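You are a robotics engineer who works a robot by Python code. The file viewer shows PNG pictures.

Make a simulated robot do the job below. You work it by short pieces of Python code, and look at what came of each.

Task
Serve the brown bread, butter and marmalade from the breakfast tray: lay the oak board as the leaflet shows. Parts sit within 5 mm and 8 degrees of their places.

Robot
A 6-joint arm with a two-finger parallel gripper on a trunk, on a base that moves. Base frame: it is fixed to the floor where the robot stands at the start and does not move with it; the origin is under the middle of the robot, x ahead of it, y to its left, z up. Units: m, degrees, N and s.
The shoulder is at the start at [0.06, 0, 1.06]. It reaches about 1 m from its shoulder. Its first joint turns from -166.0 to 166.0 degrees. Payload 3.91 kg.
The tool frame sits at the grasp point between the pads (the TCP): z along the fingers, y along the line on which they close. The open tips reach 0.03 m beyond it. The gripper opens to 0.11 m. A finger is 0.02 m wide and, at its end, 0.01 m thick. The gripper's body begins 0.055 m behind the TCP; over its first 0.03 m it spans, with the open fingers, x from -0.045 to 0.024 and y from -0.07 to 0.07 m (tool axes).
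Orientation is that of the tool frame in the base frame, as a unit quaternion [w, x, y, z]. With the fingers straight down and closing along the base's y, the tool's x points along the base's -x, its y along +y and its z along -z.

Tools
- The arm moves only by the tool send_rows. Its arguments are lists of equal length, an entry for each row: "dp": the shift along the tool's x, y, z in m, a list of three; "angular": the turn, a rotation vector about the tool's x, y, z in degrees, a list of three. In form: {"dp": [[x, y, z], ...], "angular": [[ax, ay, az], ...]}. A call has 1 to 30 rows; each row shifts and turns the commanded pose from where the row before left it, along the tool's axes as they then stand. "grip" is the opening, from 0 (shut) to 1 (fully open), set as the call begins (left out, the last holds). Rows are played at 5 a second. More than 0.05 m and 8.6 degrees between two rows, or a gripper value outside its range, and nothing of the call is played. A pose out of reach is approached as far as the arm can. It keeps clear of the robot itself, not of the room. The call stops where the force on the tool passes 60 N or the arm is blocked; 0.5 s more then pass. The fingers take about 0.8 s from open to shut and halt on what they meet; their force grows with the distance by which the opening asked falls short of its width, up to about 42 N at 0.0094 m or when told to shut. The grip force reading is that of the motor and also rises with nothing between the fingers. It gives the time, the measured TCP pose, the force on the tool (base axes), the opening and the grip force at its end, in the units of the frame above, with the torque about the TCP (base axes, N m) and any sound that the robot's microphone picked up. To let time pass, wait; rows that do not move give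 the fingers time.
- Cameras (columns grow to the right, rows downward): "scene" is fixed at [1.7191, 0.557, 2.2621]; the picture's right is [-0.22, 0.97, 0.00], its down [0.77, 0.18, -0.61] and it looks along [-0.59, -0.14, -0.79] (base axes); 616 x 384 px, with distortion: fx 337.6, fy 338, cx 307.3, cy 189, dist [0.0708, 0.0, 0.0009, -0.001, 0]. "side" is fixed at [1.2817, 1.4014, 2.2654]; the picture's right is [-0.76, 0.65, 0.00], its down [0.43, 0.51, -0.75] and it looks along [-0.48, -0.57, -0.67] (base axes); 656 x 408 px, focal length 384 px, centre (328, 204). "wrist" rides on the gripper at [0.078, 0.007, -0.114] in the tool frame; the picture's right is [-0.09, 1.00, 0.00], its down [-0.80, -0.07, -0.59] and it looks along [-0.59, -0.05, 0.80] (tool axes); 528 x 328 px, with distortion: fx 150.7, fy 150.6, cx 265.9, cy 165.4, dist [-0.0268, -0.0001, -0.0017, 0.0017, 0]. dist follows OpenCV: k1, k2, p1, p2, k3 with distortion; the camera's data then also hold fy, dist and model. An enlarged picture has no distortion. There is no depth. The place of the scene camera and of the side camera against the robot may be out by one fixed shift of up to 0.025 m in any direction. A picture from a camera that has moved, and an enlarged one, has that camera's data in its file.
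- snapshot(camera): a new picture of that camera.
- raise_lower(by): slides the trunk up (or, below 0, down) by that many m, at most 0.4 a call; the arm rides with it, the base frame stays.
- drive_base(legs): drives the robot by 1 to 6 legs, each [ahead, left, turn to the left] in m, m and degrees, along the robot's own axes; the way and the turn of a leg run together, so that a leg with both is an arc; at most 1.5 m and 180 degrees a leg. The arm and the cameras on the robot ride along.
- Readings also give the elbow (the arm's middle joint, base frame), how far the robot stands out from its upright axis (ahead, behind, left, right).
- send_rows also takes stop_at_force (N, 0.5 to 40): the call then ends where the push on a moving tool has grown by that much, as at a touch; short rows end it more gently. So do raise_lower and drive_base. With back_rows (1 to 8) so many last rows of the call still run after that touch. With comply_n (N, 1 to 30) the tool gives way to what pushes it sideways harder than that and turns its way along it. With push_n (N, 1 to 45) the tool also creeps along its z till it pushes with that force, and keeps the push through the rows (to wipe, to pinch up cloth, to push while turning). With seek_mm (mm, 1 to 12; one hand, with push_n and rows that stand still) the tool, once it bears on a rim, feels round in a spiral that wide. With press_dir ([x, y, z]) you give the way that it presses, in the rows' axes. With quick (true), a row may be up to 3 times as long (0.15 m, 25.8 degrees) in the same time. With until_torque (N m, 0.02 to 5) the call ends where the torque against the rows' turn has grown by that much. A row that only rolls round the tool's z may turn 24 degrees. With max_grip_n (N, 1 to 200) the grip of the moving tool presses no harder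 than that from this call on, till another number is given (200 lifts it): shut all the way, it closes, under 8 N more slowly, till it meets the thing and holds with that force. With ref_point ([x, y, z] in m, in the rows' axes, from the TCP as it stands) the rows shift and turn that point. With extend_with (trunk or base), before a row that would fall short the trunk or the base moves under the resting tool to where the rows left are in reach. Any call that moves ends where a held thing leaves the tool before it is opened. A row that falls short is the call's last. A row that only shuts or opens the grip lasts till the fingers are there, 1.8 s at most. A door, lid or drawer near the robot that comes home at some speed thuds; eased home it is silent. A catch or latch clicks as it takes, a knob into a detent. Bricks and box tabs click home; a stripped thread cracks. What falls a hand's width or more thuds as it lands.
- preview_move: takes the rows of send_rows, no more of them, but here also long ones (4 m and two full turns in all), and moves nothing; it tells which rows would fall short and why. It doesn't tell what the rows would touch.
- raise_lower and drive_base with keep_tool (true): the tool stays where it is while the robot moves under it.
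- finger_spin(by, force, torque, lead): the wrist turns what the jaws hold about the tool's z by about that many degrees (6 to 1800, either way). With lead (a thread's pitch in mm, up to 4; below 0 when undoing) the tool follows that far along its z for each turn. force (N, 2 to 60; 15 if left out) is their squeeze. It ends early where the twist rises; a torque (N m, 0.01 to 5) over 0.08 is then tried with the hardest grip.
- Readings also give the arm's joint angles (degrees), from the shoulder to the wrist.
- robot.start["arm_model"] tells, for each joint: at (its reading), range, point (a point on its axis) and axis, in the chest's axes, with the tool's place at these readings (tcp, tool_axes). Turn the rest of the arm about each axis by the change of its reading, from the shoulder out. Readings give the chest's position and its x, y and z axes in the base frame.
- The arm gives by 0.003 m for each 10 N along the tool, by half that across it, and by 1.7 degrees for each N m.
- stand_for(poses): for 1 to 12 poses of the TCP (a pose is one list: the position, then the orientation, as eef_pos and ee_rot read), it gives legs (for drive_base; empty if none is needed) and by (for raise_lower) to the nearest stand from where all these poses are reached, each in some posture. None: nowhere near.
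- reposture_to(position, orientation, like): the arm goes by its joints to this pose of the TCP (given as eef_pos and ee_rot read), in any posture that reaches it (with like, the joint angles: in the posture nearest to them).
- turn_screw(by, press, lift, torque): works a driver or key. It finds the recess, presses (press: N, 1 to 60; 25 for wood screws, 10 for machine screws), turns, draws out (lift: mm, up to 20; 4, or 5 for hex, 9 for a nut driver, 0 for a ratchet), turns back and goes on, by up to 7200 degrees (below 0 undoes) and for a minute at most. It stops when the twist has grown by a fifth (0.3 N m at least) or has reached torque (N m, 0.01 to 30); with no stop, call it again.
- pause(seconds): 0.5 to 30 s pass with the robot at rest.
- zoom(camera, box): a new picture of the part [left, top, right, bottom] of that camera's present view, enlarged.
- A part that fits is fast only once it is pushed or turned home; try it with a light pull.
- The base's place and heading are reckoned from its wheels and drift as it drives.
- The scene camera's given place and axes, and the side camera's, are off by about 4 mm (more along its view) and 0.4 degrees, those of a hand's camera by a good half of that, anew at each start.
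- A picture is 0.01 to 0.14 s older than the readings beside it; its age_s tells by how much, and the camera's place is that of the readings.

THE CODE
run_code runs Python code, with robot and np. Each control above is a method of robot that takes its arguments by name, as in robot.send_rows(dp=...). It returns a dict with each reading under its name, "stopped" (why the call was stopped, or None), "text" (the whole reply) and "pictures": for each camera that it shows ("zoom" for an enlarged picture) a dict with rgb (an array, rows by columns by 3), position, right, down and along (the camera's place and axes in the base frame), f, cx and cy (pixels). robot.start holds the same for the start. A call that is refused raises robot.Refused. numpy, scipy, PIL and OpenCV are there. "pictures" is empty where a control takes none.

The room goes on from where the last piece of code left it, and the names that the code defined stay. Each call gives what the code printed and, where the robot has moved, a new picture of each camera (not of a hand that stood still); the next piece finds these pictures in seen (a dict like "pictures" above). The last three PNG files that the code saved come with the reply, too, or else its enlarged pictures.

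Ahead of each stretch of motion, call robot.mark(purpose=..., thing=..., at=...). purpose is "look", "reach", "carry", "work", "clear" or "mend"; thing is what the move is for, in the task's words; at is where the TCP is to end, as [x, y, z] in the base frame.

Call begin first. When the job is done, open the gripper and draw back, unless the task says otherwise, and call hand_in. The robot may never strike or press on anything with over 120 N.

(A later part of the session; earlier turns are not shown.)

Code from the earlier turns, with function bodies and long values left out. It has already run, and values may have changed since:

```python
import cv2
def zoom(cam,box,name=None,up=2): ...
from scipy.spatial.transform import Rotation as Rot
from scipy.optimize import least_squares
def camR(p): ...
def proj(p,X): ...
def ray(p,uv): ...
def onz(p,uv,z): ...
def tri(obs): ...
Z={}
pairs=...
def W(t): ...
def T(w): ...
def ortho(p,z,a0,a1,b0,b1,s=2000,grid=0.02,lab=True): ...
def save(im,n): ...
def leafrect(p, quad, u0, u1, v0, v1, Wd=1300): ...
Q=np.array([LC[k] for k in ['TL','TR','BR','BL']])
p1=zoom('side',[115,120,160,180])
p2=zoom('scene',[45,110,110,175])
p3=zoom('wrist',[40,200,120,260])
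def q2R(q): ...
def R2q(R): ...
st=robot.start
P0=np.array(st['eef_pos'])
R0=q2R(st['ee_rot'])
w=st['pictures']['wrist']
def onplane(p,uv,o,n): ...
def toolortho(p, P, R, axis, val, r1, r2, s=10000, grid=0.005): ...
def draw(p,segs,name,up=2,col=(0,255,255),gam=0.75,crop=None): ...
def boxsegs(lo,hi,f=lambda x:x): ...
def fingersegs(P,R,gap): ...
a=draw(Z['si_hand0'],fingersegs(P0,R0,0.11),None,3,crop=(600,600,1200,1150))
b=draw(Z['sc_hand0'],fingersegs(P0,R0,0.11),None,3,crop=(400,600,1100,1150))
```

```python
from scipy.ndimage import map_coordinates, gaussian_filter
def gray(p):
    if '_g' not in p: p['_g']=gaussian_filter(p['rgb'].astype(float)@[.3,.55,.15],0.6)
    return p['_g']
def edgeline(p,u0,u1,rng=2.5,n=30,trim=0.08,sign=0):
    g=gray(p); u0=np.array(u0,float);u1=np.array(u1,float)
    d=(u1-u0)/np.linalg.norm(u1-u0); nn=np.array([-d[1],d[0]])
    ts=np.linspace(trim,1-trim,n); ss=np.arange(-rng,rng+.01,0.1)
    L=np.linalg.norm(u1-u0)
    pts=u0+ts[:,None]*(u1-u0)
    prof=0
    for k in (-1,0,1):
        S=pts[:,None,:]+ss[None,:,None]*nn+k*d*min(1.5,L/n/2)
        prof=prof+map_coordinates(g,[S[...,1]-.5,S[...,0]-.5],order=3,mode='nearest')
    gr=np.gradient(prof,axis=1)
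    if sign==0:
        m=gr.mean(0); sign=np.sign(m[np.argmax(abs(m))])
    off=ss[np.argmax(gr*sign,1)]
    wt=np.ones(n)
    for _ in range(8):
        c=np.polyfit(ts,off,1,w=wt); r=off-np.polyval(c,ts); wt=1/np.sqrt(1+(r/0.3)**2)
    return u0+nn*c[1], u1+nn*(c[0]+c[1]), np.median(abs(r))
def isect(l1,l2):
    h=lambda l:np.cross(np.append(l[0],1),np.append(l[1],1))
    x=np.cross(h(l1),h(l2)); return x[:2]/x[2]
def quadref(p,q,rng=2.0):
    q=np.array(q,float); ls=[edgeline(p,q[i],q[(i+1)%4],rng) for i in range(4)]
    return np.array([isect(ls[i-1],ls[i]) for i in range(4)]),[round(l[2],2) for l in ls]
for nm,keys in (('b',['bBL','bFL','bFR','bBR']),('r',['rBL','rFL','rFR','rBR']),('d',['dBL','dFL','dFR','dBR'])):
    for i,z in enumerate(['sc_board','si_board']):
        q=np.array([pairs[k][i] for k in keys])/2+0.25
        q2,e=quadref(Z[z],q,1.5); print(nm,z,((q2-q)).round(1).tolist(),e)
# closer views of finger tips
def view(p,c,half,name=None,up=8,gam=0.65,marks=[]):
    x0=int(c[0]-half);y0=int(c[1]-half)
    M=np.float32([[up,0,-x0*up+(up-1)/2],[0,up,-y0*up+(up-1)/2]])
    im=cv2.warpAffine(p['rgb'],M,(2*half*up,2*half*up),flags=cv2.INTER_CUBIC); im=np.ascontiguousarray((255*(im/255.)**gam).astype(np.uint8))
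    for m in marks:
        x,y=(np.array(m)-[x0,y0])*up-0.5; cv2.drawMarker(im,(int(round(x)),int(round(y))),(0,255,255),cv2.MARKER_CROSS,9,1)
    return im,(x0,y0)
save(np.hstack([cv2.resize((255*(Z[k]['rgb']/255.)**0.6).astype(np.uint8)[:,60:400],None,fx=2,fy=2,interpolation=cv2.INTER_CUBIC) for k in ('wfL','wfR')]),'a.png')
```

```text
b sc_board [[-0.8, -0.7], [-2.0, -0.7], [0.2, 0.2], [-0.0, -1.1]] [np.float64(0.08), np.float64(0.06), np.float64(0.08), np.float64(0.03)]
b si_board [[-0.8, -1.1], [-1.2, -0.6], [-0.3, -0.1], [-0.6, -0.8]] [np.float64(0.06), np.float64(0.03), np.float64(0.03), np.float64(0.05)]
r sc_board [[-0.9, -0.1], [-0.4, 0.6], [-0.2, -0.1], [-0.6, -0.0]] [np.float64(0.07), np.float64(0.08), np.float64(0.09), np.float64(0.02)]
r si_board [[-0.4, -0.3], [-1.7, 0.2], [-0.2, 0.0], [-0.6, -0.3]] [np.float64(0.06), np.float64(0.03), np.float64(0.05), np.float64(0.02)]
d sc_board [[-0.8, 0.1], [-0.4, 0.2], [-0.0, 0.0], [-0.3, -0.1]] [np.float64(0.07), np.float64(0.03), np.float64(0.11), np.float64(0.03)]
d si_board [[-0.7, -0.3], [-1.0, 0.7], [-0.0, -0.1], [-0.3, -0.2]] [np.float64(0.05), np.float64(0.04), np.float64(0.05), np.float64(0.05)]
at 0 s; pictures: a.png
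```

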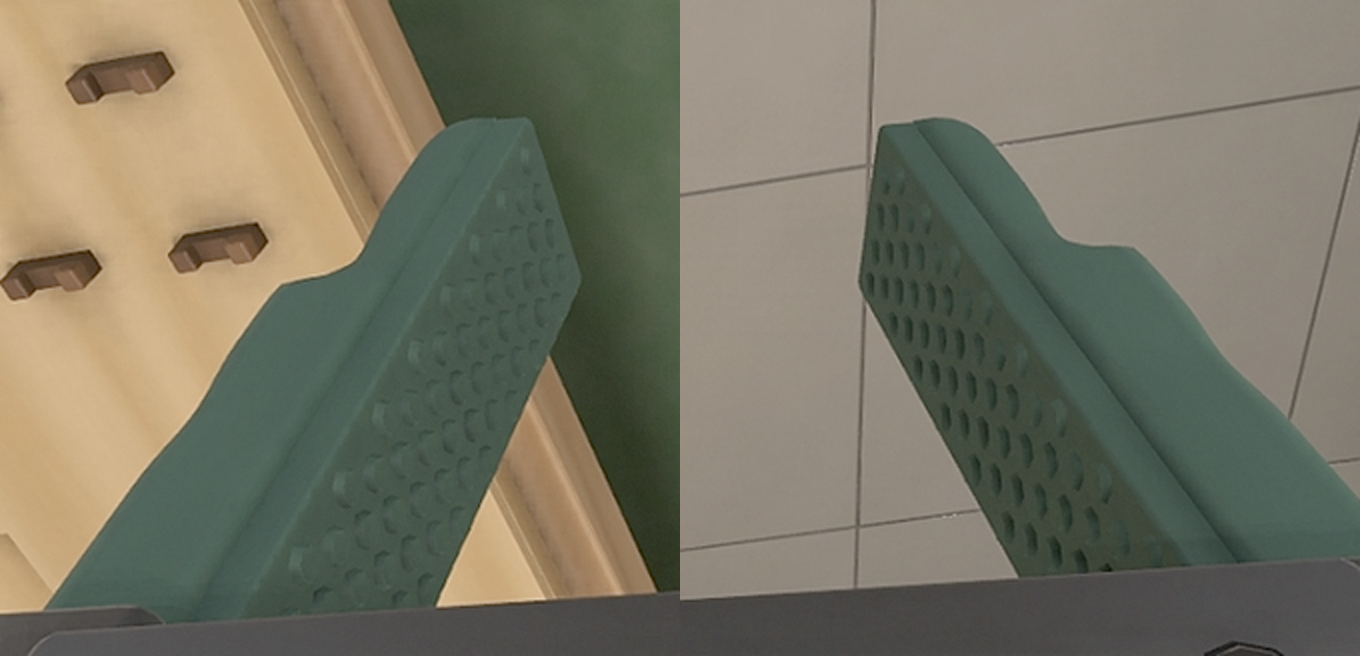

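```python
def tag(p,cam,r=None,epoch=0):
    p['cam']=cam; p['epoch']=epoch
    if r is not None: p['P']=np.array(r['eef_pos']); p['R']=q2R(r['ee_rot']); p['gap']=r['finger_gap']
    return p
for k,p in Z.items():
    tag(p,'scene' if k.startswith('sc') else 'side' if k.startswith('si') else 'wrist',st,0)
PAR={}; PRI={}
def par(name,val,sig=None,mean=None):
    val=np.atleast_1d(np.array(val,float)); PAR[name]=val
    if sig is not None: PRI[name]=(np.array(val if mean is None else mean,float).copy(),np.ones_like(val)*sig)
par('shift',[0,0,0],0.015)
for c in('scene','side'): par(c+'_t',[0,0,0],0.004); par(c+'_r',[0,0,0],np.radians(0.35))
par('wrist_t',[0,0,0],0.002); par('wrist_r',[0,0,0],np.radians(0.25))
par('padw',0.0093,0.0005); par('tipz',0.030,0.0007)
EP={}
def eptf(epoch,pr):
    k='ep%d'%epoch
    if k not in pr: return np.eye(3),np.zeros(3)
    e=pr[k]; Re=Rot.from_rotvec(e[3:]).as_matrix(); c=EP.get(epoch,np.zeros(3))
    return Re,c-Re@c+e[:3]
def C(p,pr=None):
    pr=PAR if pr is None else pr
    q={k:v for k,v in p.items()}; R=camR(p); pos=np.asarray(p['position'],float); c=p['cam']
    if c=='wrist':
        pos=pos+pr['wrist_t']@R; R=Rot.from_rotvec(pr['wrist_r']).as_matrix()@R
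        Re,te=eptf(p['epoch'],pr); pos=Re@pos+te; R=R@Re.T
    else:
        pos=pos+pr['shift']+pr[c+'_t']; R=Rot.from_rotvec(pr[c+'_r']).as_matrix()@R
    q['position']=pos; q['right'],q['down'],q['along']=R
    return q
def toolpose(p,pr=None):
    pr=PAR if pr is None else pr
    Re,te=eptf(p['epoch'],pr); return Re@p['P']+te,Re@p['R']
OBS=[]  # (pic, uv, func(pr)->world, sigma px, label)
def addpt(name,obs,sig=0.6):
    if name not in PAR:
        X,_=tri([(C(p),uv) for p,uv in obs]); par(name,X)
    for p,uv in obs: OBS.append((p,np.array(uv,float),(lambda pr,n=name:pr[n]),sig,name))
def addtool(p,uv,f,sig,label):
    def g(pr):
        P,R=toolpose(p,pr); return P+R@np.array(f(pr),float)
    OBS.append((p,np.array(uv,float),g,sig,label))
def solve(verbose=True):
    names=list(PAR); sizes=[len(PAR[n]) for n in names]; idx=np.cumsum([0]+sizes)
    un=lambda x:{n:x[idx[i]:idx[i+1]] for i,n in enumerate(names)}
    groups={}
    for o in OBS: groups.setdefault(id(o[0]),[]).append(o)
    def res(x,raw=False):
        pr=un(x); out=[]; lab=[]
        for g in groups.values():
            cp=C(g[0][0],pr); X=np.array([o[2](pr) for o in g])
            r=proj(cp,X)-np.array([o[1] for o in g])
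            if raw: lab+=[(o[0]['cam'],o[4],rr.round(1).tolist(),round(np.linalg.norm(rr)/o[3],1)) for o,rr in zip(g,r)]
            out.append((r/np.array([o[3] for o in g])[:,None]).ravel())
        if raw: return lab
        for n,(m,s) in PRI.items(): out.append((pr[n]-m)/s)
        for f in EXTRA: out.append(np.atleast_1d(f(pr)))
        return np.concatenate(out)
    x0=np.concatenate([PAR[n] for n in names])
    s=least_squares(res,x0,loss='soft_l1',f_scale=2.0,x_scale=1e-3,max_nfev=30)
    PAR.update({k:v.copy() for k,v in un(s.x).items()})
    if verbose:
        cov=np.linalg.pinv(s.jac.T@s.jac); sd=un(np.sqrt(np.diag(cov)))
        for n in PRI:
            if n.startswith('pose'): continue
            print(n,(PAR[n]*1000).round(2),'+-',(sd[n]*1000).round(2))
        print('rms',np.sqrt(np.mean(s.fun**2)).round(2),[l for l in res(s.x,True) if l[3]>2.2])
    return s
EXTRA=[]
wb={'bBR':(200,207),'bFR':(739,105),'dBR':(267,252),'dFR':(366,236),'dBL':(435,438),'dFL':(523,426),'rBR':(483,499),'rFR':(634,479)}
ref={}
for keys in (['bBL','bFL','bFR','bBR'],['rBL','rFL','rFR','rBR'],['dBL','dFL','dFR','dBR']):
    for i,z in enumerate(['sc_board','si_board']):
        q2,e=quadref(Z[z],np.array([pairs[k][i] for k in keys])/2,1.2)
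        for k,u in zip(keys,q2): ref[k,i]=u
q2,e=quadref(Z['w0_board'],np.array([wb[k] for k in ['dBL','dFL','dFR','dBR']])/2,1.5); print(q2*2,e)
for k,u in zip(['dBL','dFL','dFR','dBR'],q2): wb[k]=u*2
for k in pairs:
    if k=='table': continue
    o=[(Z['sc_board'],ref[k,0]),(Z['si_board'],ref[k,1])]
    if k in wb: o.append((Z['w0_board'],np.array(wb[k])/2))
    addpt(k,o,0.6)
g=0.055
for p,sy,(u1,u2,u3,u4) in ((Z['wfL'],-1,((323.5,59.5),(350.5,139.5),(181.5,306),(278.5,302.5))),(Z['wfR'],1,((160,63),(150,142),(311,284),(229.5,288.5)))):
    addtool(p,u1,lambda pr,sy=sy:[pr['padw'][0],sy*g,pr['tipz'][0]],1.5,'tip+')
    addtool(p,u2,lambda pr,sy=sy:[-pr['padw'][0],sy*g,pr['tipz'][0]],1.5,'tip-')
    par('ze%d'%sy,[-0.035,-0.015])
    addtool(p,u3,lambda pr,sy=sy:[pr['padw'][0],sy*g,pr['ze%d'%sy][0]],1.5,'e+')
    addtool(p,u4,lambda pr,sy=sy:[-pr['padw'][0],sy*g,pr['ze%d'%sy][1]],1.5,'e-')
# far finger inner tip corners in fixed cams
addtool(Z['si_hand0'],((600+186)/3,(600+323)/3),lambda pr:[-pr['padw'][0],-g,pr['tipz'][0]],1.0,'f-')
addtool(Z['si_hand0'],((600+232)/3,(600+302)/3),lambda pr:[pr['padw'][0],-g,pr['tipz'][0]],1.0,'f+')
addtool(Z['sc_hand0'],((400+158)/3,(600+472)/3),lambda pr:[-pr['padw'][0],-g,pr['tipz'][0]],1.0,'f-')
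addtool(Z['sc_hand0'],((400+181)/3,(600+440)/3),lambda pr:[pr['padw'][0],-g,pr['tipz'][0]],1.0,'f+')
# board is level
bk=[k for k in pairs if k!='table']
EXTRA.append(lambda pr:(np.array([pr[k][2] for k in bk])-np.mean([pr[k][2] for k in bk]))/0.0003)
s=solve()
for k in bk: print(k,(T(PAR[k])*1000).round(1))
```

```text
[[433.46910568 439.22436961]
 [522.52464431 425.65132114]
 [366.64433082 234.74182321]
 [265.949264   252.71002655]] [np.float64(0.07), np.float64(0.03), np.float64(0.07), np.float64(0.03)]
shift [ 6.58 -7.86 -1.25] +- [6.74 7.63 7.34]
scene_t [-0.8  -1.09  1.49] +- [3.49 3.56 3.54]
scene_r [ 4.85 -2.99 -0.39] +- [2.75 3.19 2.4 ]
side_t [ 1.27  0.54 -1.59] +- [3.51 3.61 3.5 ]
side_r [ 1.81 -1.7  -1.79] +- [2.25 2.32 2.19]
wrist_t [-1.6   0.05 -3.61] +- [0.4  0.6  0.65]
wrist_r [3.15 1.3  1.11] +- [2.61 2.44 1.73]
padw [9.43] +- [0.13]
tipz [30.27] +- [0.69]
rms 0.45 []
bBL [-200.2  157.4  870.8]
bFL [-201.3 -143.1  870.8]
bFR [ 188.1 -146.   870.8]
bBR [188.8 153.6 870.9]
rBL [-188.7  146.4  870.8]
rFL [-189.3   39.8  870.8]
rFR [-22.4  38.7 870.8]
rBR [-21.7 145.3 870.7]
dBL [ 29.6 141.  870.8]
dFL [ 29.2  80.5 870.8]
dFR [159.6  79.5 870.8]
dBR [159.9 140.  870.8]
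at 0 s; pictures: none, as the robot has not moved
```

```python
def tt(name,*obs,up=2):
    X,res=tri([(C(Z[k]) if isinstance(k,str) else C(k),np.array(u)/up) for k,u in obs]); print(name,(T(X)*1000).round(1),(np.array(res)*1000).round(1)); return X
for n,a,b in [('div6 FR',(727,165),(722,306)),('div6 FL',(711,196),(688,326)),('div6 BR',(547,142),(651,226)),('div6 BL',(529,177),(618,242)),
 ('div1 FR',(488,584),(302,508)),('div1 FL',(472,622),(268,527)),('div1 BR',(300,558),(240,418)),('div1 BL',(279,597),(203,434)),
 ('rail FR',(806,196),(757,360)),('rail FL',(555,652),(305,584)),('base FR',(820,213),(768,386)),('base FL',(571,666),(320,607)),('tray BL out',(173,653),(139,443)),('tray BL in',(190,640),(158,442)),
 ('dish BL',(565,103),(719,215)),('dish FL',(722,124),(780,283)),('dish rim BL',(584,78),(734,205)),('dish rim FL',(707,94),(783,262)),('cover FL bot',(932,153),(868,388)),('cover FL top',(897,117),(845,343)),('cover BL top',(750,97),(787,268))]:
    tt(n,('sc_rack',a),('si_rack',b))
def up2(p,name,gam=0.7,up=2):
    im=cv2.resize(p['rgb'],None,fx=up,fy=up,interpolation=cv2.INTER_CUBIC); save((255*(im/255.)**gam).astype(np.uint8),name)
up2(Z['sc_mid'],'a.png'); up2(Z['si_mid'],'b.png'); up2(Z['sc_bread'],'c.png')
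```

```text
div6 FR [-543.5  162.9  887.9] [0. 0.]
div6 FL [-556.3  161.7  888.1] [1. 1.]
div6 BR [-544.3  227.4  889.4] [0.2 0.2]
div6 BL [-557.3  226.9  889.3] [0.1 0.1]
div1 FR [-694.9  165.2  887. ] [0.8 0.8]
div1 FL [-707.3  163.7  886.9] [0.6 0.6]
div1 BR [-694.6  229.7  888.2] [0. 0.]
div1 BL [-707.6  228.6  889.3] [0.4 0.4]
rail FR [-544.8  140.2  874.6] [0.6 0.6]
rail FL [-708.3  143.1  871.8] [0.2 0.2]
base FR [-545.3  141.6  860.8] [0. 0.]
base FL [-708.2  145.1  858.2] [0.3 0.3]
tray BL out [-725.3  264.6  872.8] [0.1 0.1]
tray BL in [-720.   263.4  870.6] [0.1 0.1]
dish BL [-519.6  247.1  866.4] [0. 0.]
dish FL [-519.5  188.3  866.9] [0.5 0.5]
dish rim BL [-513.6  238.9  874.1] [0.9 0.9]
dish rim FL [-513.2  194.2  872.2] [1.2 1.2]
cover FL bot [-518.4  113.9  860.3] [0.4 0.4]
cover FL top [-517.2  116.7  882.6] [1.2 1.2]
cover BL top [-516.9  169.5  885.8] [0.1 0.1]
at 0 s; pictures: a.png, b.png, c.png
```

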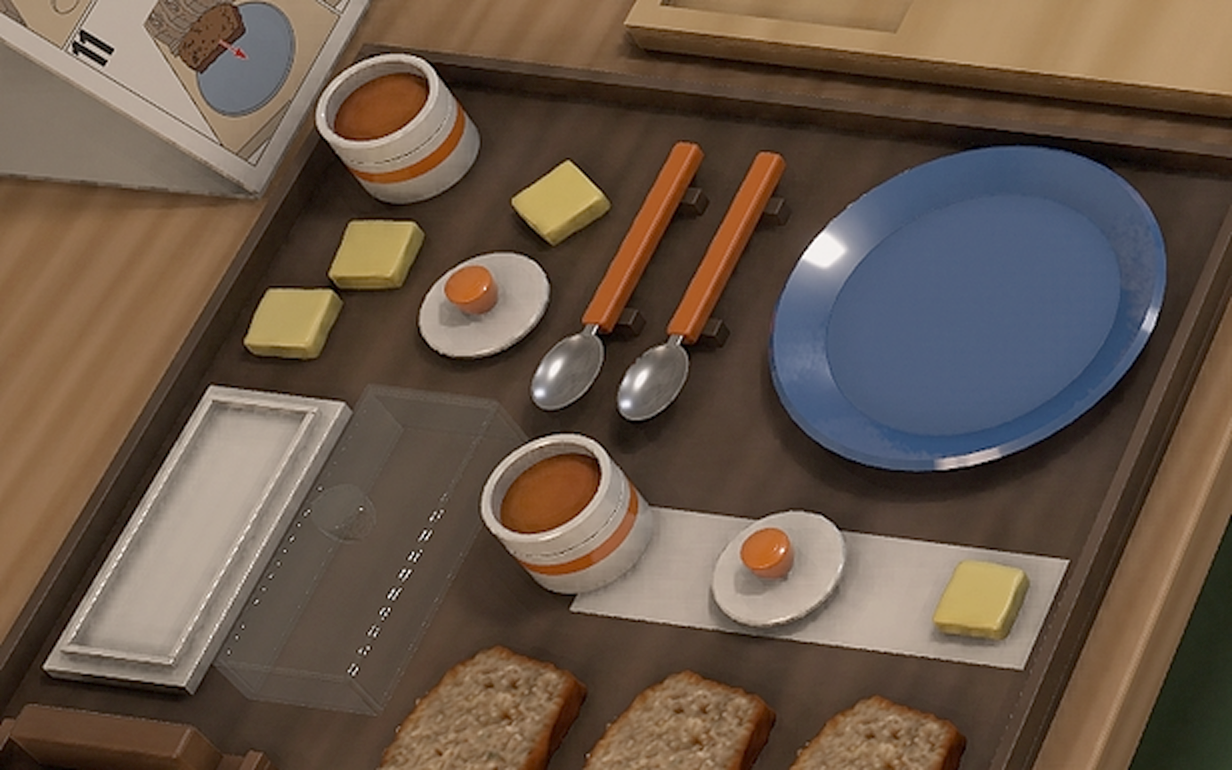

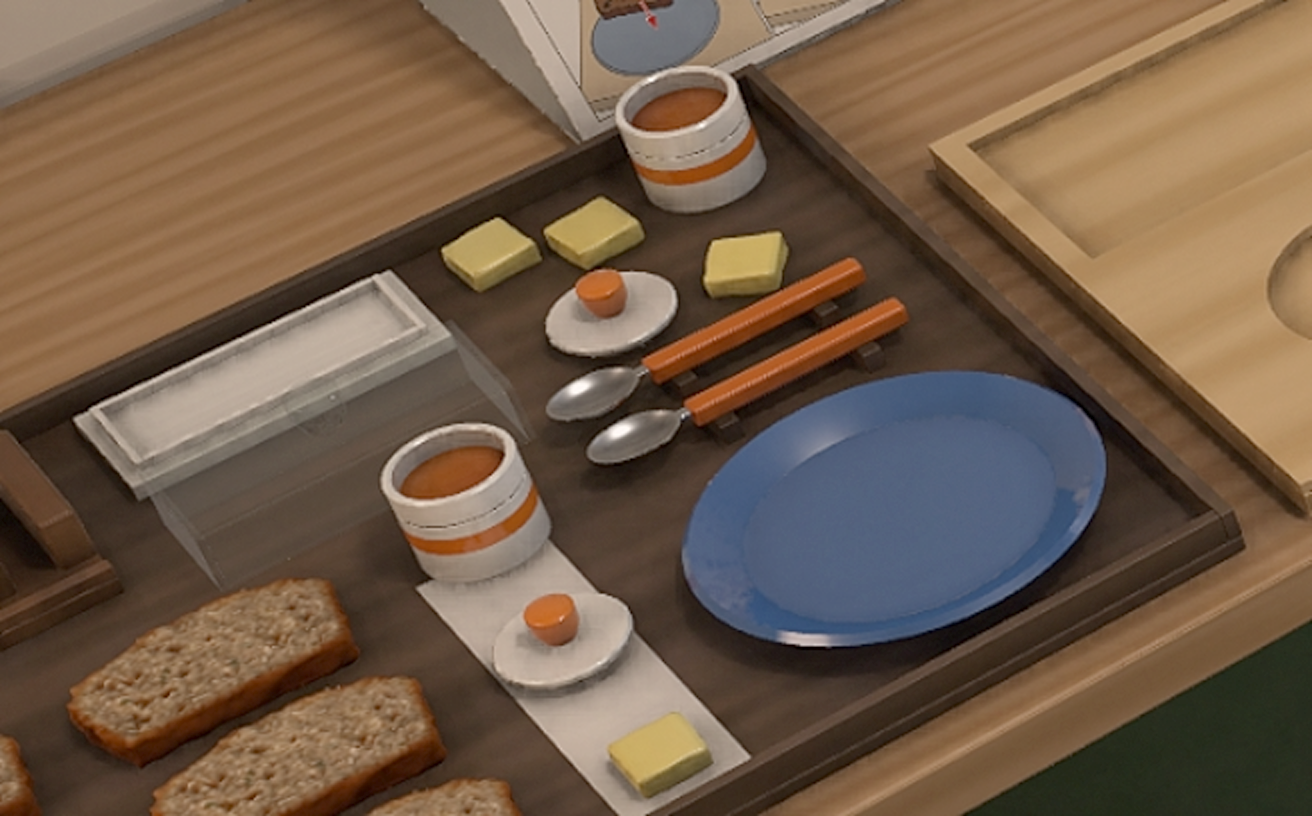

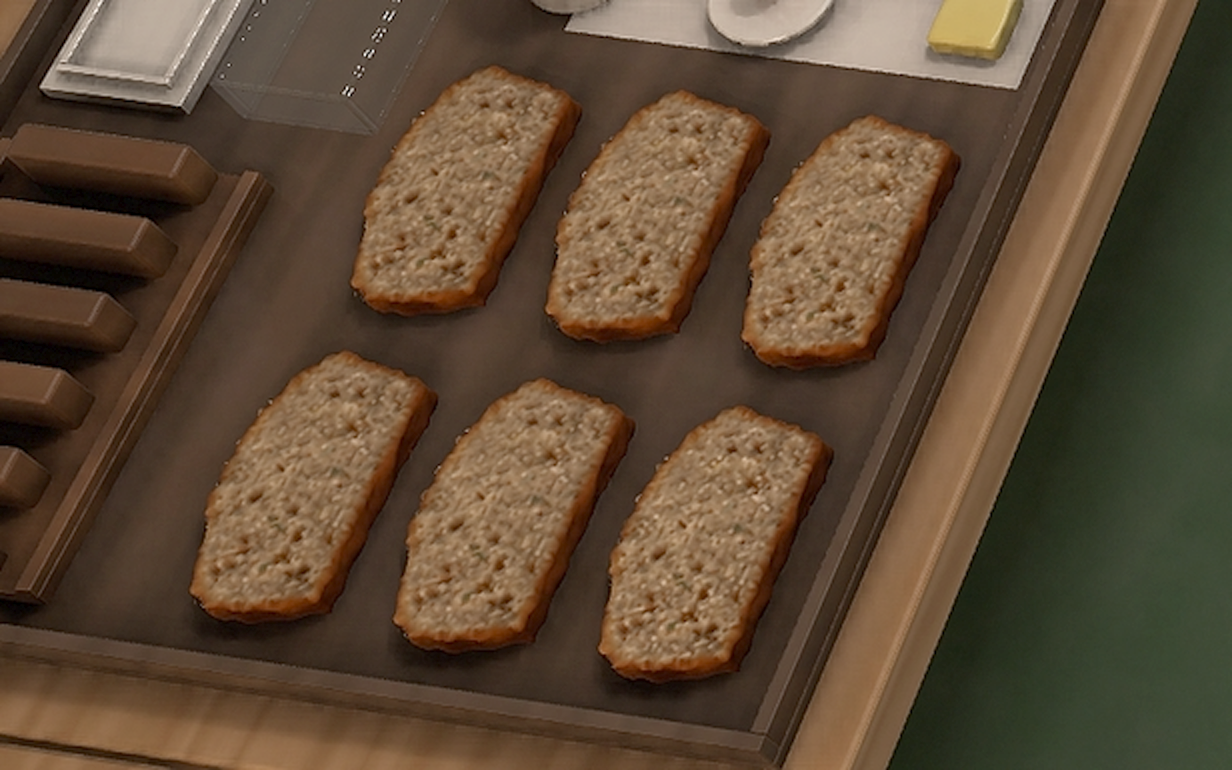

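```python
def circ(c,r,n=72,a0=0,a1=360):
    t=np.radians(np.linspace(a0,a1,n)); return W(np.stack([c[0]+r*np.cos(t),c[1]+r*np.sin(t),np.full_like(t,c[2])],-1))
def colprof(p,S):
    if '_c' not in p: p['_c']=[gaussian_filter(p['rgb'][...,i].astype(float),0.6) for i in range(3)]
    return np.stack([map_coordinates(ch,[S[...,1]-.5,S[...,0]-.5],order=3,mode='nearest') for ch in p['_c']],-1)
def edgepts(p,uv,nn,rng,sign=0):
    ss=np.arange(-rng,rng+.01,0.1); S=uv[:,None,:]+ss[None,:,None]*nn[:,None,:]
    pf=colprof(p,S); g=np.gradient(pf,axis=1)
    m=np.linalg.norm(g,axis=2) if sign==0 else sign*g.sum(2)
    i=np.argmax(m,1); H,Wd=p['rgb'].shape[:2]
    ok=(i>0)&(i<len(ss)-1)&(uv[:,0]>3)&(uv[:,0]<Wd-3)&(uv[:,1]>3)&(uv[:,1]<H-3)
    return uv+nn*ss[i][:,None],ok
def fitcirc(pics,c,r,rng=(3,2,1.5),arcs=None,fixz=False,fixr=False,sign=0,name='',quiet=False):
    x=np.array([c[0],c[1],c[2],r],float); cps=[C(p) for p in pics]
    for rg in rng:
        E=[]
        for i,(p,cp) in enumerate(zip(pics,cps)):
            a0,a1=(0,356) if arcs is None or arcs[i] is None else arcs[i]
            uv=proj(cp,circ(x[:3],x[3],90,a0,a1)); tg=np.gradient(uv,axis=0); tg/=np.linalg.norm(tg,axis=1,keepdims=True); nn=np.stack([-tg[:,1],tg[:,0]],1)
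            e,ok=edgepts(p,uv,nn,rg,sign); E.append(e[ok])
        def res(y):
            out=[np.linalg.norm(T(onz(cp,e,y[2]))[:,:2]-y[:2],axis=1)-y[3] for cp,e in zip(cps,E)]
            return np.concatenate(out+[[(y[2]-c[2])*100*fixz,(y[3]-r)*100*fixr]])*1000
        s=least_squares(res,x,loss='cauchy',f_scale=0.3,x_scale=1e-3); x=s.x
    if not quiet: print(name,(x*1000).round(1),'med',np.median(abs(s.fun)).round(2),[len(e) for e in E])
    return x
M=[Z['sc_mid'],Z['si_mid']]
X=T(tt('plate c',('sc_mid',(968,303)),('si_mid',(895,505))))
pl=fitcirc(M,X,0.077,rng=(5,3,2,1.5),name='plate rim')
X=T(tt('well c',('sc_mid',(973,313)),('si_mid',(898,518))))
wl=fitcirc(M,X,0.057,rng=(3,2,1.5),name='plate well')
X=T(tt('pot1',('sc_mid',(547,485)),('si_mid',(448,467)))); p1=fitcirc(M,X,0.0235,name='pot1')
X=T(tt('pot2',('sc_mid',(378,100)),('si_mid',(676,103)))); p2=fitcirc(M,X,0.0235,name='pot2')
X=T(tt('lid1',('sc_mid',(779,566)),('si_mid',(563,638)))); l1=fitcirc(M,X,0.0245,name='lid1')
X=T(tt('lid2',('sc_mid',(484,304)),('si_mid',(612,312)))); l2=fitcirc(M,X,0.0245,name='lid2')
for n,a,b in [('knob1',(764,547),(550,609)),('knob2',(468,284),(600,283)),('nap FL',(1023,668),(633,830)),('nap FR',(1069,559),(749,758)),('nap BL',(570,609),(416,588)),('tray BR',(367,46),(753,64)),('tray in BR',(370,52),(738,72)),
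  ('cover knob',(338,505),(313,405)),('spoon1 end',(688,143),(853,260)),('spoon2 end',(769,153),(897,300)),('cover BR top',(369,384),(435,290)),('cover FR top',(497,401),(513,385)),('patA',(289,315),(490,243)),('patB',(374,247),(593,224)),('patC',(560,195),(742,256)),('patD',(979,594),(657,744))]:
    tt(n,('sc_mid',a),('si_mid',b))
segs=[circ(x[:3],x[3]) for x in (pl,wl,p1,p2,l1,l2)]
draw(C(Z['sc_mid']),segs,'a.png');draw(C(Z['si_mid']),segs,'b.png')
save(ortho(C(Z['sc_bread']),0.872,-0.74,-0.45,-0.15,0.13,s=4000,grid=0.01),'c.png')
```

```text
plate c [-318.9  -45.9  876.3] [0.1 0.1]
plate rim [-318.9  -46.2  876.2   78. ] med 0.12 [85, 87]
well c [-319.8  -46.3  870.2] [0.1 0.1]
plate well [-319.2  -46.   869.6   58. ] med 0.27 [90, 88]
pot1 [-435.2   68.3  900.8] [0.9 0.9]
pot1 [-435.3   68.7  900.7   23.7] med 0.18 [90, 88]
pot2 [-270.5  219.4  900.2] [0.5 0.5]
pot2 [-270.3  220.   900.    24. ] med 0.11 [88, 89]
lid1 [-440.3  -14.8  868.2] [0. 0.]
lid1 [-440.8  -15.1  868.4   24.8] med 0.18 [89, 77]
lid2 [-340.6  154.5  867.4] [0. 0.]
lid2 [-341.   154.1  867.9   25. ] med 0.15 [89, 78]
knob1 [-440.1  -14.3  882.8] [0.1 0.1]
knob2 [-340.5  154.7  882.4] [0.3 0.3]
nap FL [-466.5 -121.7  861. ] [0.1 0.1]
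nap FR [-421.1 -124.7  867.1] [0.4 0.4]
nap BL [-465.4   62.7  859.9] [0.1 0.1]
tray BR [-226.2  259.8  872.3] [0.5 0.5]
tray in BR [-234.8  250.5  879.4] [0.7 0.7]
cover knob [-454.8  144.   899.4] [2. 2.]
spoon1 end [-261.4   97.1  880.7] [0.1 0.1]
spoon2 end [-260.6   62.8  879.2] [0.2 0.2]
cover BR top [-400.2  155.1  909.9] [4.7 4.7]
cover FR top [-393.4  115.4  885.9] [0.1 0.1]
patA [-356.7  229.8  868.9] [0.5 0.5]
patB [-321.4  210.4  869.6] [0.2 0.2]
patC [-288.4  144.3  871.8] [0.2 0.2]
patD [-442.5  -97.8  870.9] [0.5 0.5]
at 0 s; pictures: a.png, b.png, c.png
```

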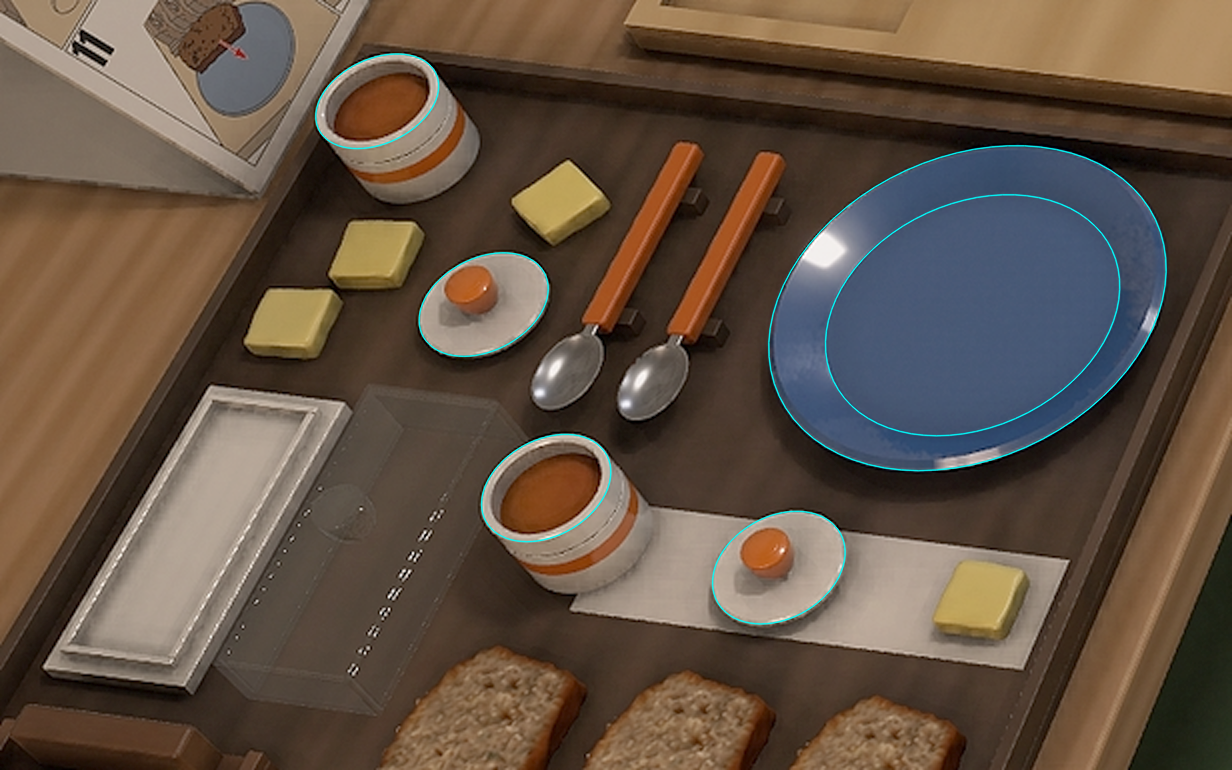

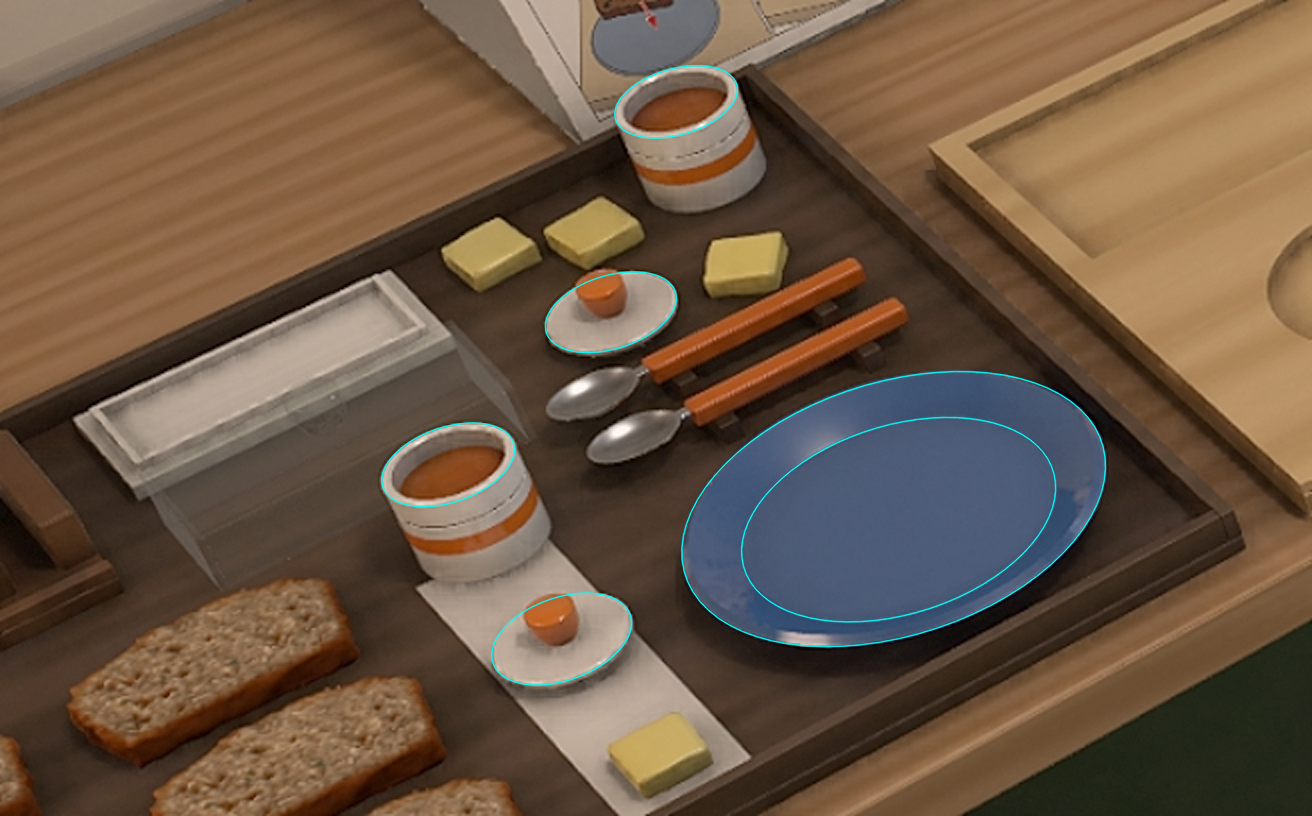

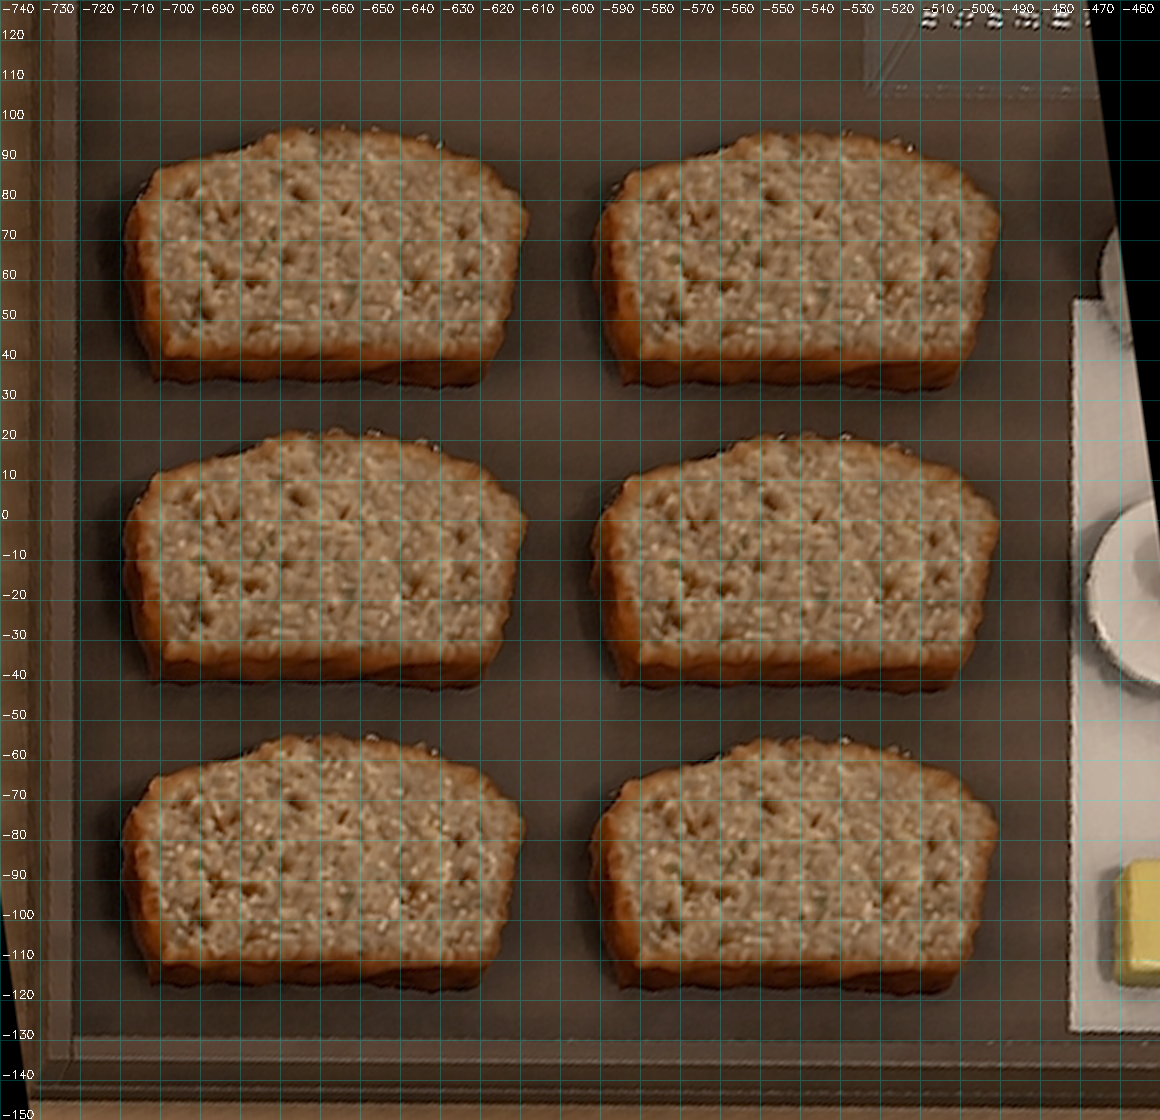

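```python
AM=st['arm_model']; JI=[0,1,3,4,5,6]
AX=np.array(AM['axis'])[JI]; AX/=np.linalg.norm(AX,axis=1,keepdims=True); PT=np.array(AM['point'])[JI]; AT=np.array(AM['at'])[JI]; RG=np.array(AM['range'])[JI]
TA=np.array(AM['tool_axes']).T; u,_,vt=np.linalg.svd(TA); TA=u@vt; TC=np.array(AM['tcp'])
def fk(q,jac=False):
    R=np.eye(3); t=np.zeros(3); ax=[];pt=[]
    for i in range(6):
        a=R@AX[i]; p=R@PT[i]+t; ax.append(a); pt.append(p)
        Ri=Rot.from_rotvec(a*np.radians(q[i]-AT[i])).as_matrix(); R=Ri@R; t=Ri@(t-p)+p
    P=R@TC+t; Rt=R@TA
    if jac: return P,Rt,np.array([np.concatenate([np.cross(a,P-p),a]) for a,p in zip(ax,pt)]).T,pt
    return P,Rt
def ik(P,R,q0,it=60):
    q=np.array(q0,float)
    for _ in range(it):
        p,r,J,_p=fk(q,True); e=np.concatenate([P-p,Rot.from_matrix(R@r.T).as_rotvec()])
        if np.linalg.norm(e)<1e-5: return q,True
        dq=np.degrees(J.T@np.linalg.solve(J@J.T+1e-5*np.eye(6),e)); m=np.abs(dq).max()
        q+=dq*min(1,15/m)
    return q,False
def ori(zdir,xhint):
    z=np.array(zdir,float); z/=np.linalg.norm(z); x=np.array(xhint,float); x-=z*(x@z); x/=np.linalg.norm(x)
    return np.stack([x,np.cross(z,x),z],1)   # in table frame
def down(yaw): # camera azimuth in table frame: -90 = toward the robot, 0 = +a
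    y=np.radians(yaw); return ori([0,0,-1],[np.cos(y),np.sin(y),0])
s45=np.sqrt(.5)
Rpick=ori([0,-s45,-s45],[0,s45,-s45]); Rplace=ori([s45,0,-s45],[s45,0,s45])
def Rplate(th,cam=1): 
    t=np.radians(th); return ori([np.cos(t),0,-np.sin(t)],[0,cam,0])
def key(tip,R): return (np.array(tip)-0.03*R[:,2],R)
seq=[('rack',key([-.626,.195,.873],down(-90))),('rack2',key([-.105,.092,.878],down(-90))),
('mid',key([-.35,.08,.95],down(0))),
('sBL',key([-.658,.07,.868],Rpick)),('mid',key([-.35,.08,.97],down(45))),('slot5',key([-.045,.092,.91],Rplace)),('mid',key([-.35,.08,.97],down(45))),('sFL',key([-.658,-.08,.868],Rpick)),('sFR',key([-.54,-.08,.868],Rpick)),('mid',key([-.35,.08,.97],down(45))),('slot1',key([-.165,.092,.91],Rplace)),
('dish',key([-.455,.217,.868],down(0))),('dish2',key([.095,.11,.872],down(0))),('patD',key([-.44,-.1,.865],down(0))),('pot2',key([-.27,.22,.875],down(-90))),('potR',key([.138,.027,.88],down(-90))),('spoon',key([.12,-.1,.88],down(0))),
('mid',key([-.35,-.05,.97],down(-90))),('plate',key([-.39,-.046,.872],Rplate(33,-1))),('plate2',key([-.174,-.053,.886],Rplate(24,-1)))]
def tochest(P,R,a0,b0,h,hd=0):
    c,s=np.cos(np.radians(hd)),np.sin(np.radians(hd))
    Rc=np.array([[-s,-c,0],[c,-s,0],[0,0,1]])  # chest axes in table frame
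    return (P-np.array([a0,b0,h]))@Rc, Rc.T@R
def trial(a0,b0,h,hd=0):
    q=AT.copy(); print('stand',a0,b0,h,hd)
    for n,(P,R) in seq:
        q,ok=ik(*tochest(P,R,a0,b0,h,hd),q)
        m=np.minimum(q-RG[:,0],RG[:,1]-q).min()
        if n!='mid': print('  %-7s'%n,ok,q.round(0),'margin %.0f'%m)
trial(-.33,-.50,1.12); trial(-.38,-.49,1.06)
tt('shelf corner',('sc_board',(1117,537)),('si_board',(1290,900)))
```

```text
stand -0.33 -0.5 1.12 0
  rack    True [-30.  72.  43.   0.  65.  30.] margin 41
  rack2   True [ 16.  58.  74.  -0.  48. -16.] margin 60
  sBL     True [ -30.   85.   21.   23.  113. -148.] margin 2
  slot5   True [ 10.  60.  88. -69.  48. -44.] margin 58
  sFL     True [ -37.   69.   59.   25.   90. -152.] margin 20
  sFR     True [ -28.   65.   72.   19.   85. -161.] margin 11
  slot1   True [ -4.  59.  90. -61.  54. -39.] margin 59
  dish    True [-16.  68.  52.   0.  60. -74.] margin 50
  dish2   True [  32.   71.   45.   -0.   64. -122.] margin 43
  patD    True [-28.  46. 114.   0.  20. -62.] margin 38
  pot2    True [-0. 67. 54. -0. 59.  0.] margin 51
  potR    True [ 39.  66.  54.  -0.  60. -39.] margin 52
  spoon   True [  46.   57.   76.   -0.   47. -136.] margin 36
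  plate   True [-39.  65.  98. -45.  68.  76.] margin 47
  plate2  True [-10.  66. 113. -79.  66.  89.] margin 39
stand -0.38 -0.49 1.06 0
  rack    True [-27.  63.  51.   0.  66.  27.] margin 49
  rack2   True [ 21.  54.  70.  -0.  56. -21.] margin 59
  sBL     True [ -27.   75.   34.   21.  111. -152.] margin 4
  slot5   True [ 15.  54.  88. -67.  48. -53.] margin 64
  sFL     True [ -34.   60.   68.   23.   91. -154.] margin 18
  sFR     True [ -24.   57.   78.   17.   87. -163.] margin 9
  slot1   True [  2.  52.  92. -61.  54. -46.] margin 60
  dish    True [-12.  61.  56.   0.  63. -78.] margin 52
  dish2   True [  36.   70.   37.   -0.   74. -126.] margin 35
  patD    True [-21.  35. 117.   0.  28. -69.] margin 35
  pot2    True [ 4. 61. 54. -0. 64. -4.] margin 51
  potR    True [ 43.  65.  46.  -0.  70. -43.] margin 44
  spoon   True [  50.   54.   68.   -0.   57. -140.] margin 32
  plate   True [-34.  56. 107. -49.  68.  74.] margin 45
  plate2  True [ -2.  57. 118. -86.  66.  85.] margin 34
shelf corner [ 214.5 -146.1  445.1] [1.1 1.1]
at 0 s; pictures: none, as the robot has not moved
```

```python
STAND=W([-.38,-.495,0]); print(STAND)
robot.mark(purpose='reach',thing='toast rack on the breakfast tray',at=[float(x) for x in W([-.38,-.06,1.2])])
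r=robot.drive_base(legs=[[0.48,0.20,-15]])
print(r['text'])
```

```text
[1.02887294 0.13700316 0.        ]
t: 3.0
eef_pos: [0.9117, 0.0241, 1.2003]
ee_rot: [0.0, 0.125, 0.992, 0.0]
ft_force: [-0.4, -0.5, -0.2]
ft_torque: [0.02, 0.0, -0.01]
finger_gap: 0.1102
grip_force: 0.0
joint angles: [-8.7, 9.1, 0.0, 86.7, 0.0, 84.2, 8.8]
elbow: [0.5662, 0.1214, 1.4902]
trunk travel left (down, up): [-0.475, 0.065]
robot x, y, heading: [0.4897, 0.1415, -14.2]
stands out: [0.483, 0.28, 0.28, 0.28]
chest position: [0.4895, 0.1402, 1.06]
chest axes: [[0.9693, -0.2461, 0.0001], [0.2461, 0.9693, 0.0001], [-0.0001, -0.0001, 1.0]]
at 3 s; pictures: scene, wrist, side
```

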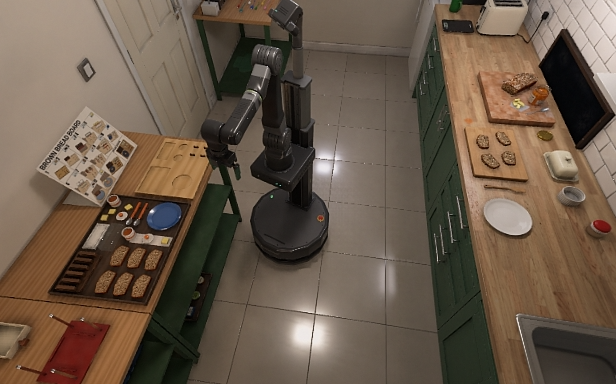

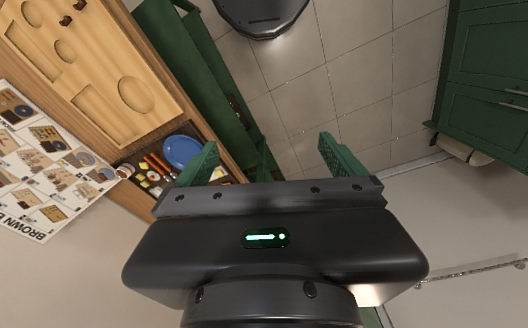

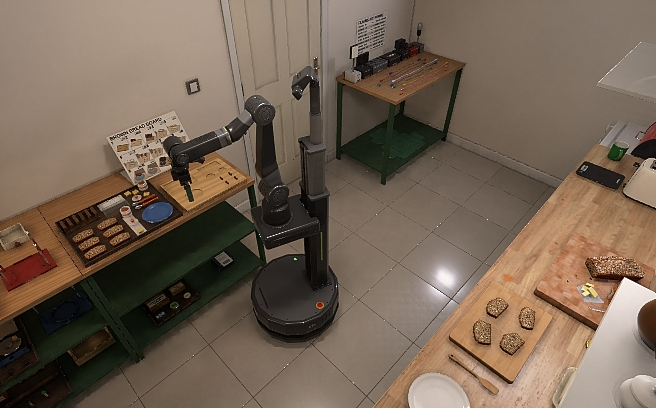

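```python
def zz(key,cam,box,r,epoch):
    Z[key]=tag(zoom(cam,box),cam,r,epoch); return Z[key]
zz('w1_board','wrist',[0,0,200,150],r,1); zz('w1_tray','wrist',[100,120,230,215],r,1); zz('si_hand1','side',[150,140,230,210],r,1); zz('sc_hand1','scene',[190,125,270,190],r,1)
x,y,hd=r['robot x, y, heading']; turn=-85.2-hd
d=STAND[:2]-[x,y]; ang=np.radians(hd+turn/2); k=(np.radians(turn)/2)/np.sin(np.radians(turn)/2)
leg=[k*(d[0]*np.cos(ang)+d[1]*np.sin(ang)),k*(-d[0]*np.sin(ang)+d[1]*np.cos(ang)),turn]; print(leg)
r=robot.drive_base(legs=[[float(v) for v in leg]]); print(r['text'])
```

```text
[np.float64(0.37574492728819375), np.float64(0.43564505048444496), -71.0]
t: 6.6
eef_pos: [1.0809, -0.3021, 1.2006]
ee_rot: [0.0, 0.656, 0.755, 0.0]
ft_force: [0.1, 0.2, -0.3]
ft_torque: [0.0, 0.03, 0.0]
finger_gap: 0.1102
grip_force: 0.0
joint angles: [-8.7, 9.2, 0.0, 86.6, 0.0, 84.2, 8.8]
elbow: [1.0411, 0.0525, 1.4922]
trunk travel left (down, up): [-0.475, 0.065]
robot x, y, heading: [1.029, 0.1319, -82.0]
stands out: [0.483, 0.28, 0.28, 0.28]
chest position: [1.0284, 0.1309, 1.0597]
chest axes: [[0.1408, -0.99, -0.0002], [0.99, 0.1408, 0.0002], [-0.0001, -0.0002, 1.0]]
cut short: leg 1
at 7 s; pictures: scene, wrist, side, 038_zoom.png, 039_zoom.png, 040_zoom.png
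```

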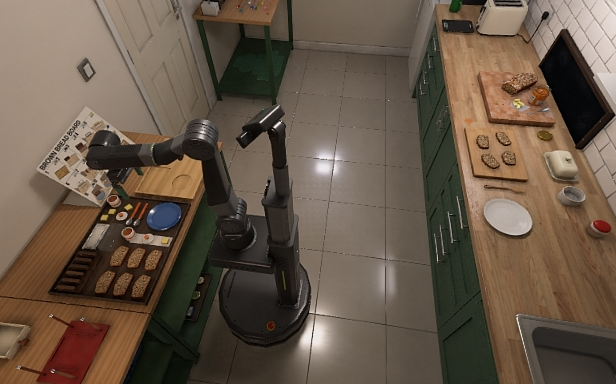

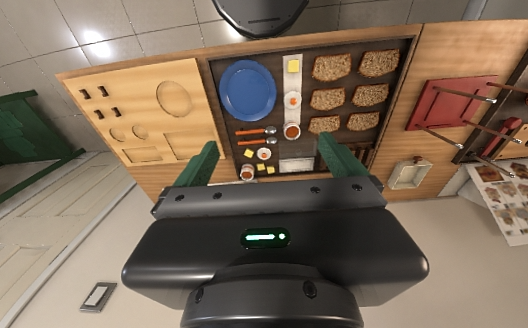

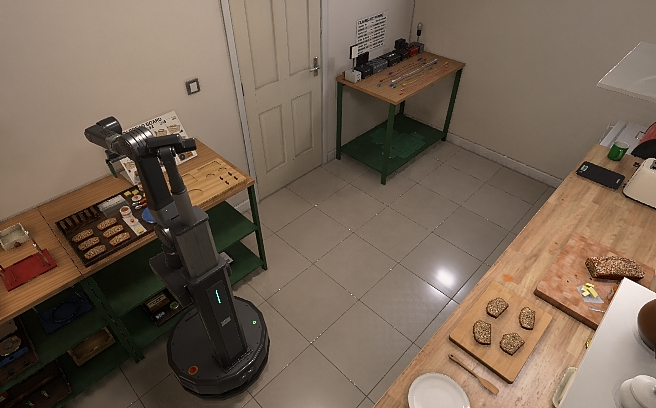

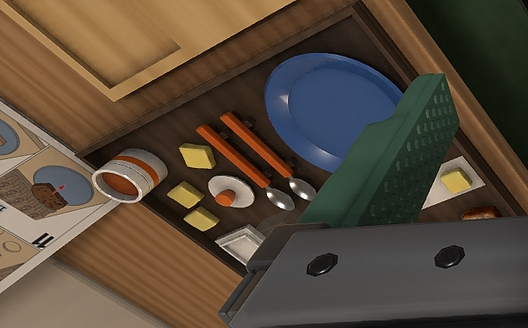

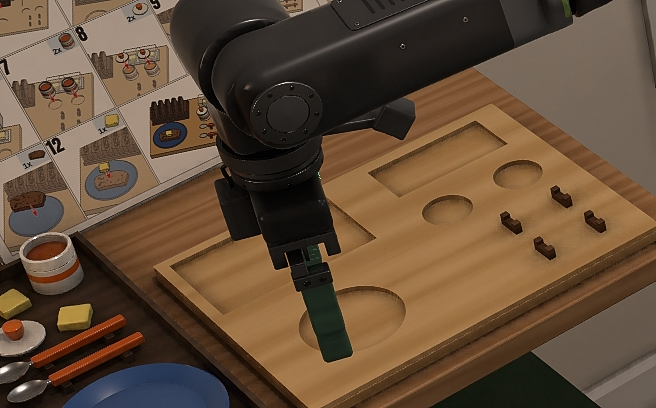

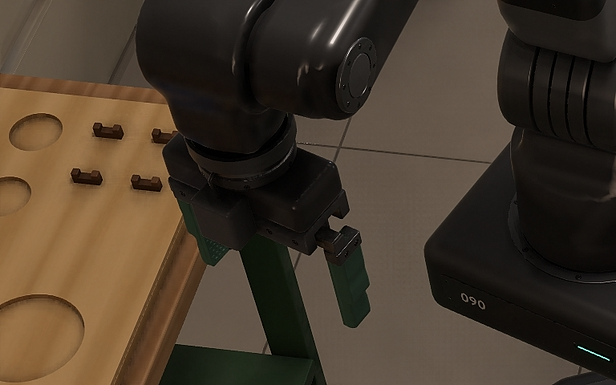

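```python
r2=r
w=seen['wrist']; P=np.array(r['eef_pos']);R=q2R(r['ee_rot']); print((w['position']-P)@R,(camR(w)@R).round(4))
zz('w2_board','wrist',[55,50,215,175],r,2); zz('w2_trayR','wrist',[200,45,330,185],r,2); zz('w2_trayL','wrist',[280,35,420,150],r,2)
zz('sc_hand2','scene',[85,135,165,200],r,2); zz('si_hand2','side',[85,110,185,200],r,2)
up2(Z['w2_board'],'a.png'); up2(Z['w2_trayR'],'b.png'); up2(Z['w2_trayL'],'c.png')
```

```text
[ 0.07734242  0.00727123 -0.1132    ] [[-0.0888  0.996   0.0015]
 [-0.8005 -0.0705 -0.5952]
 [-0.5927 -0.0541  0.8036]]
at 7 s; pictures: a.png, b.png, c.png
```

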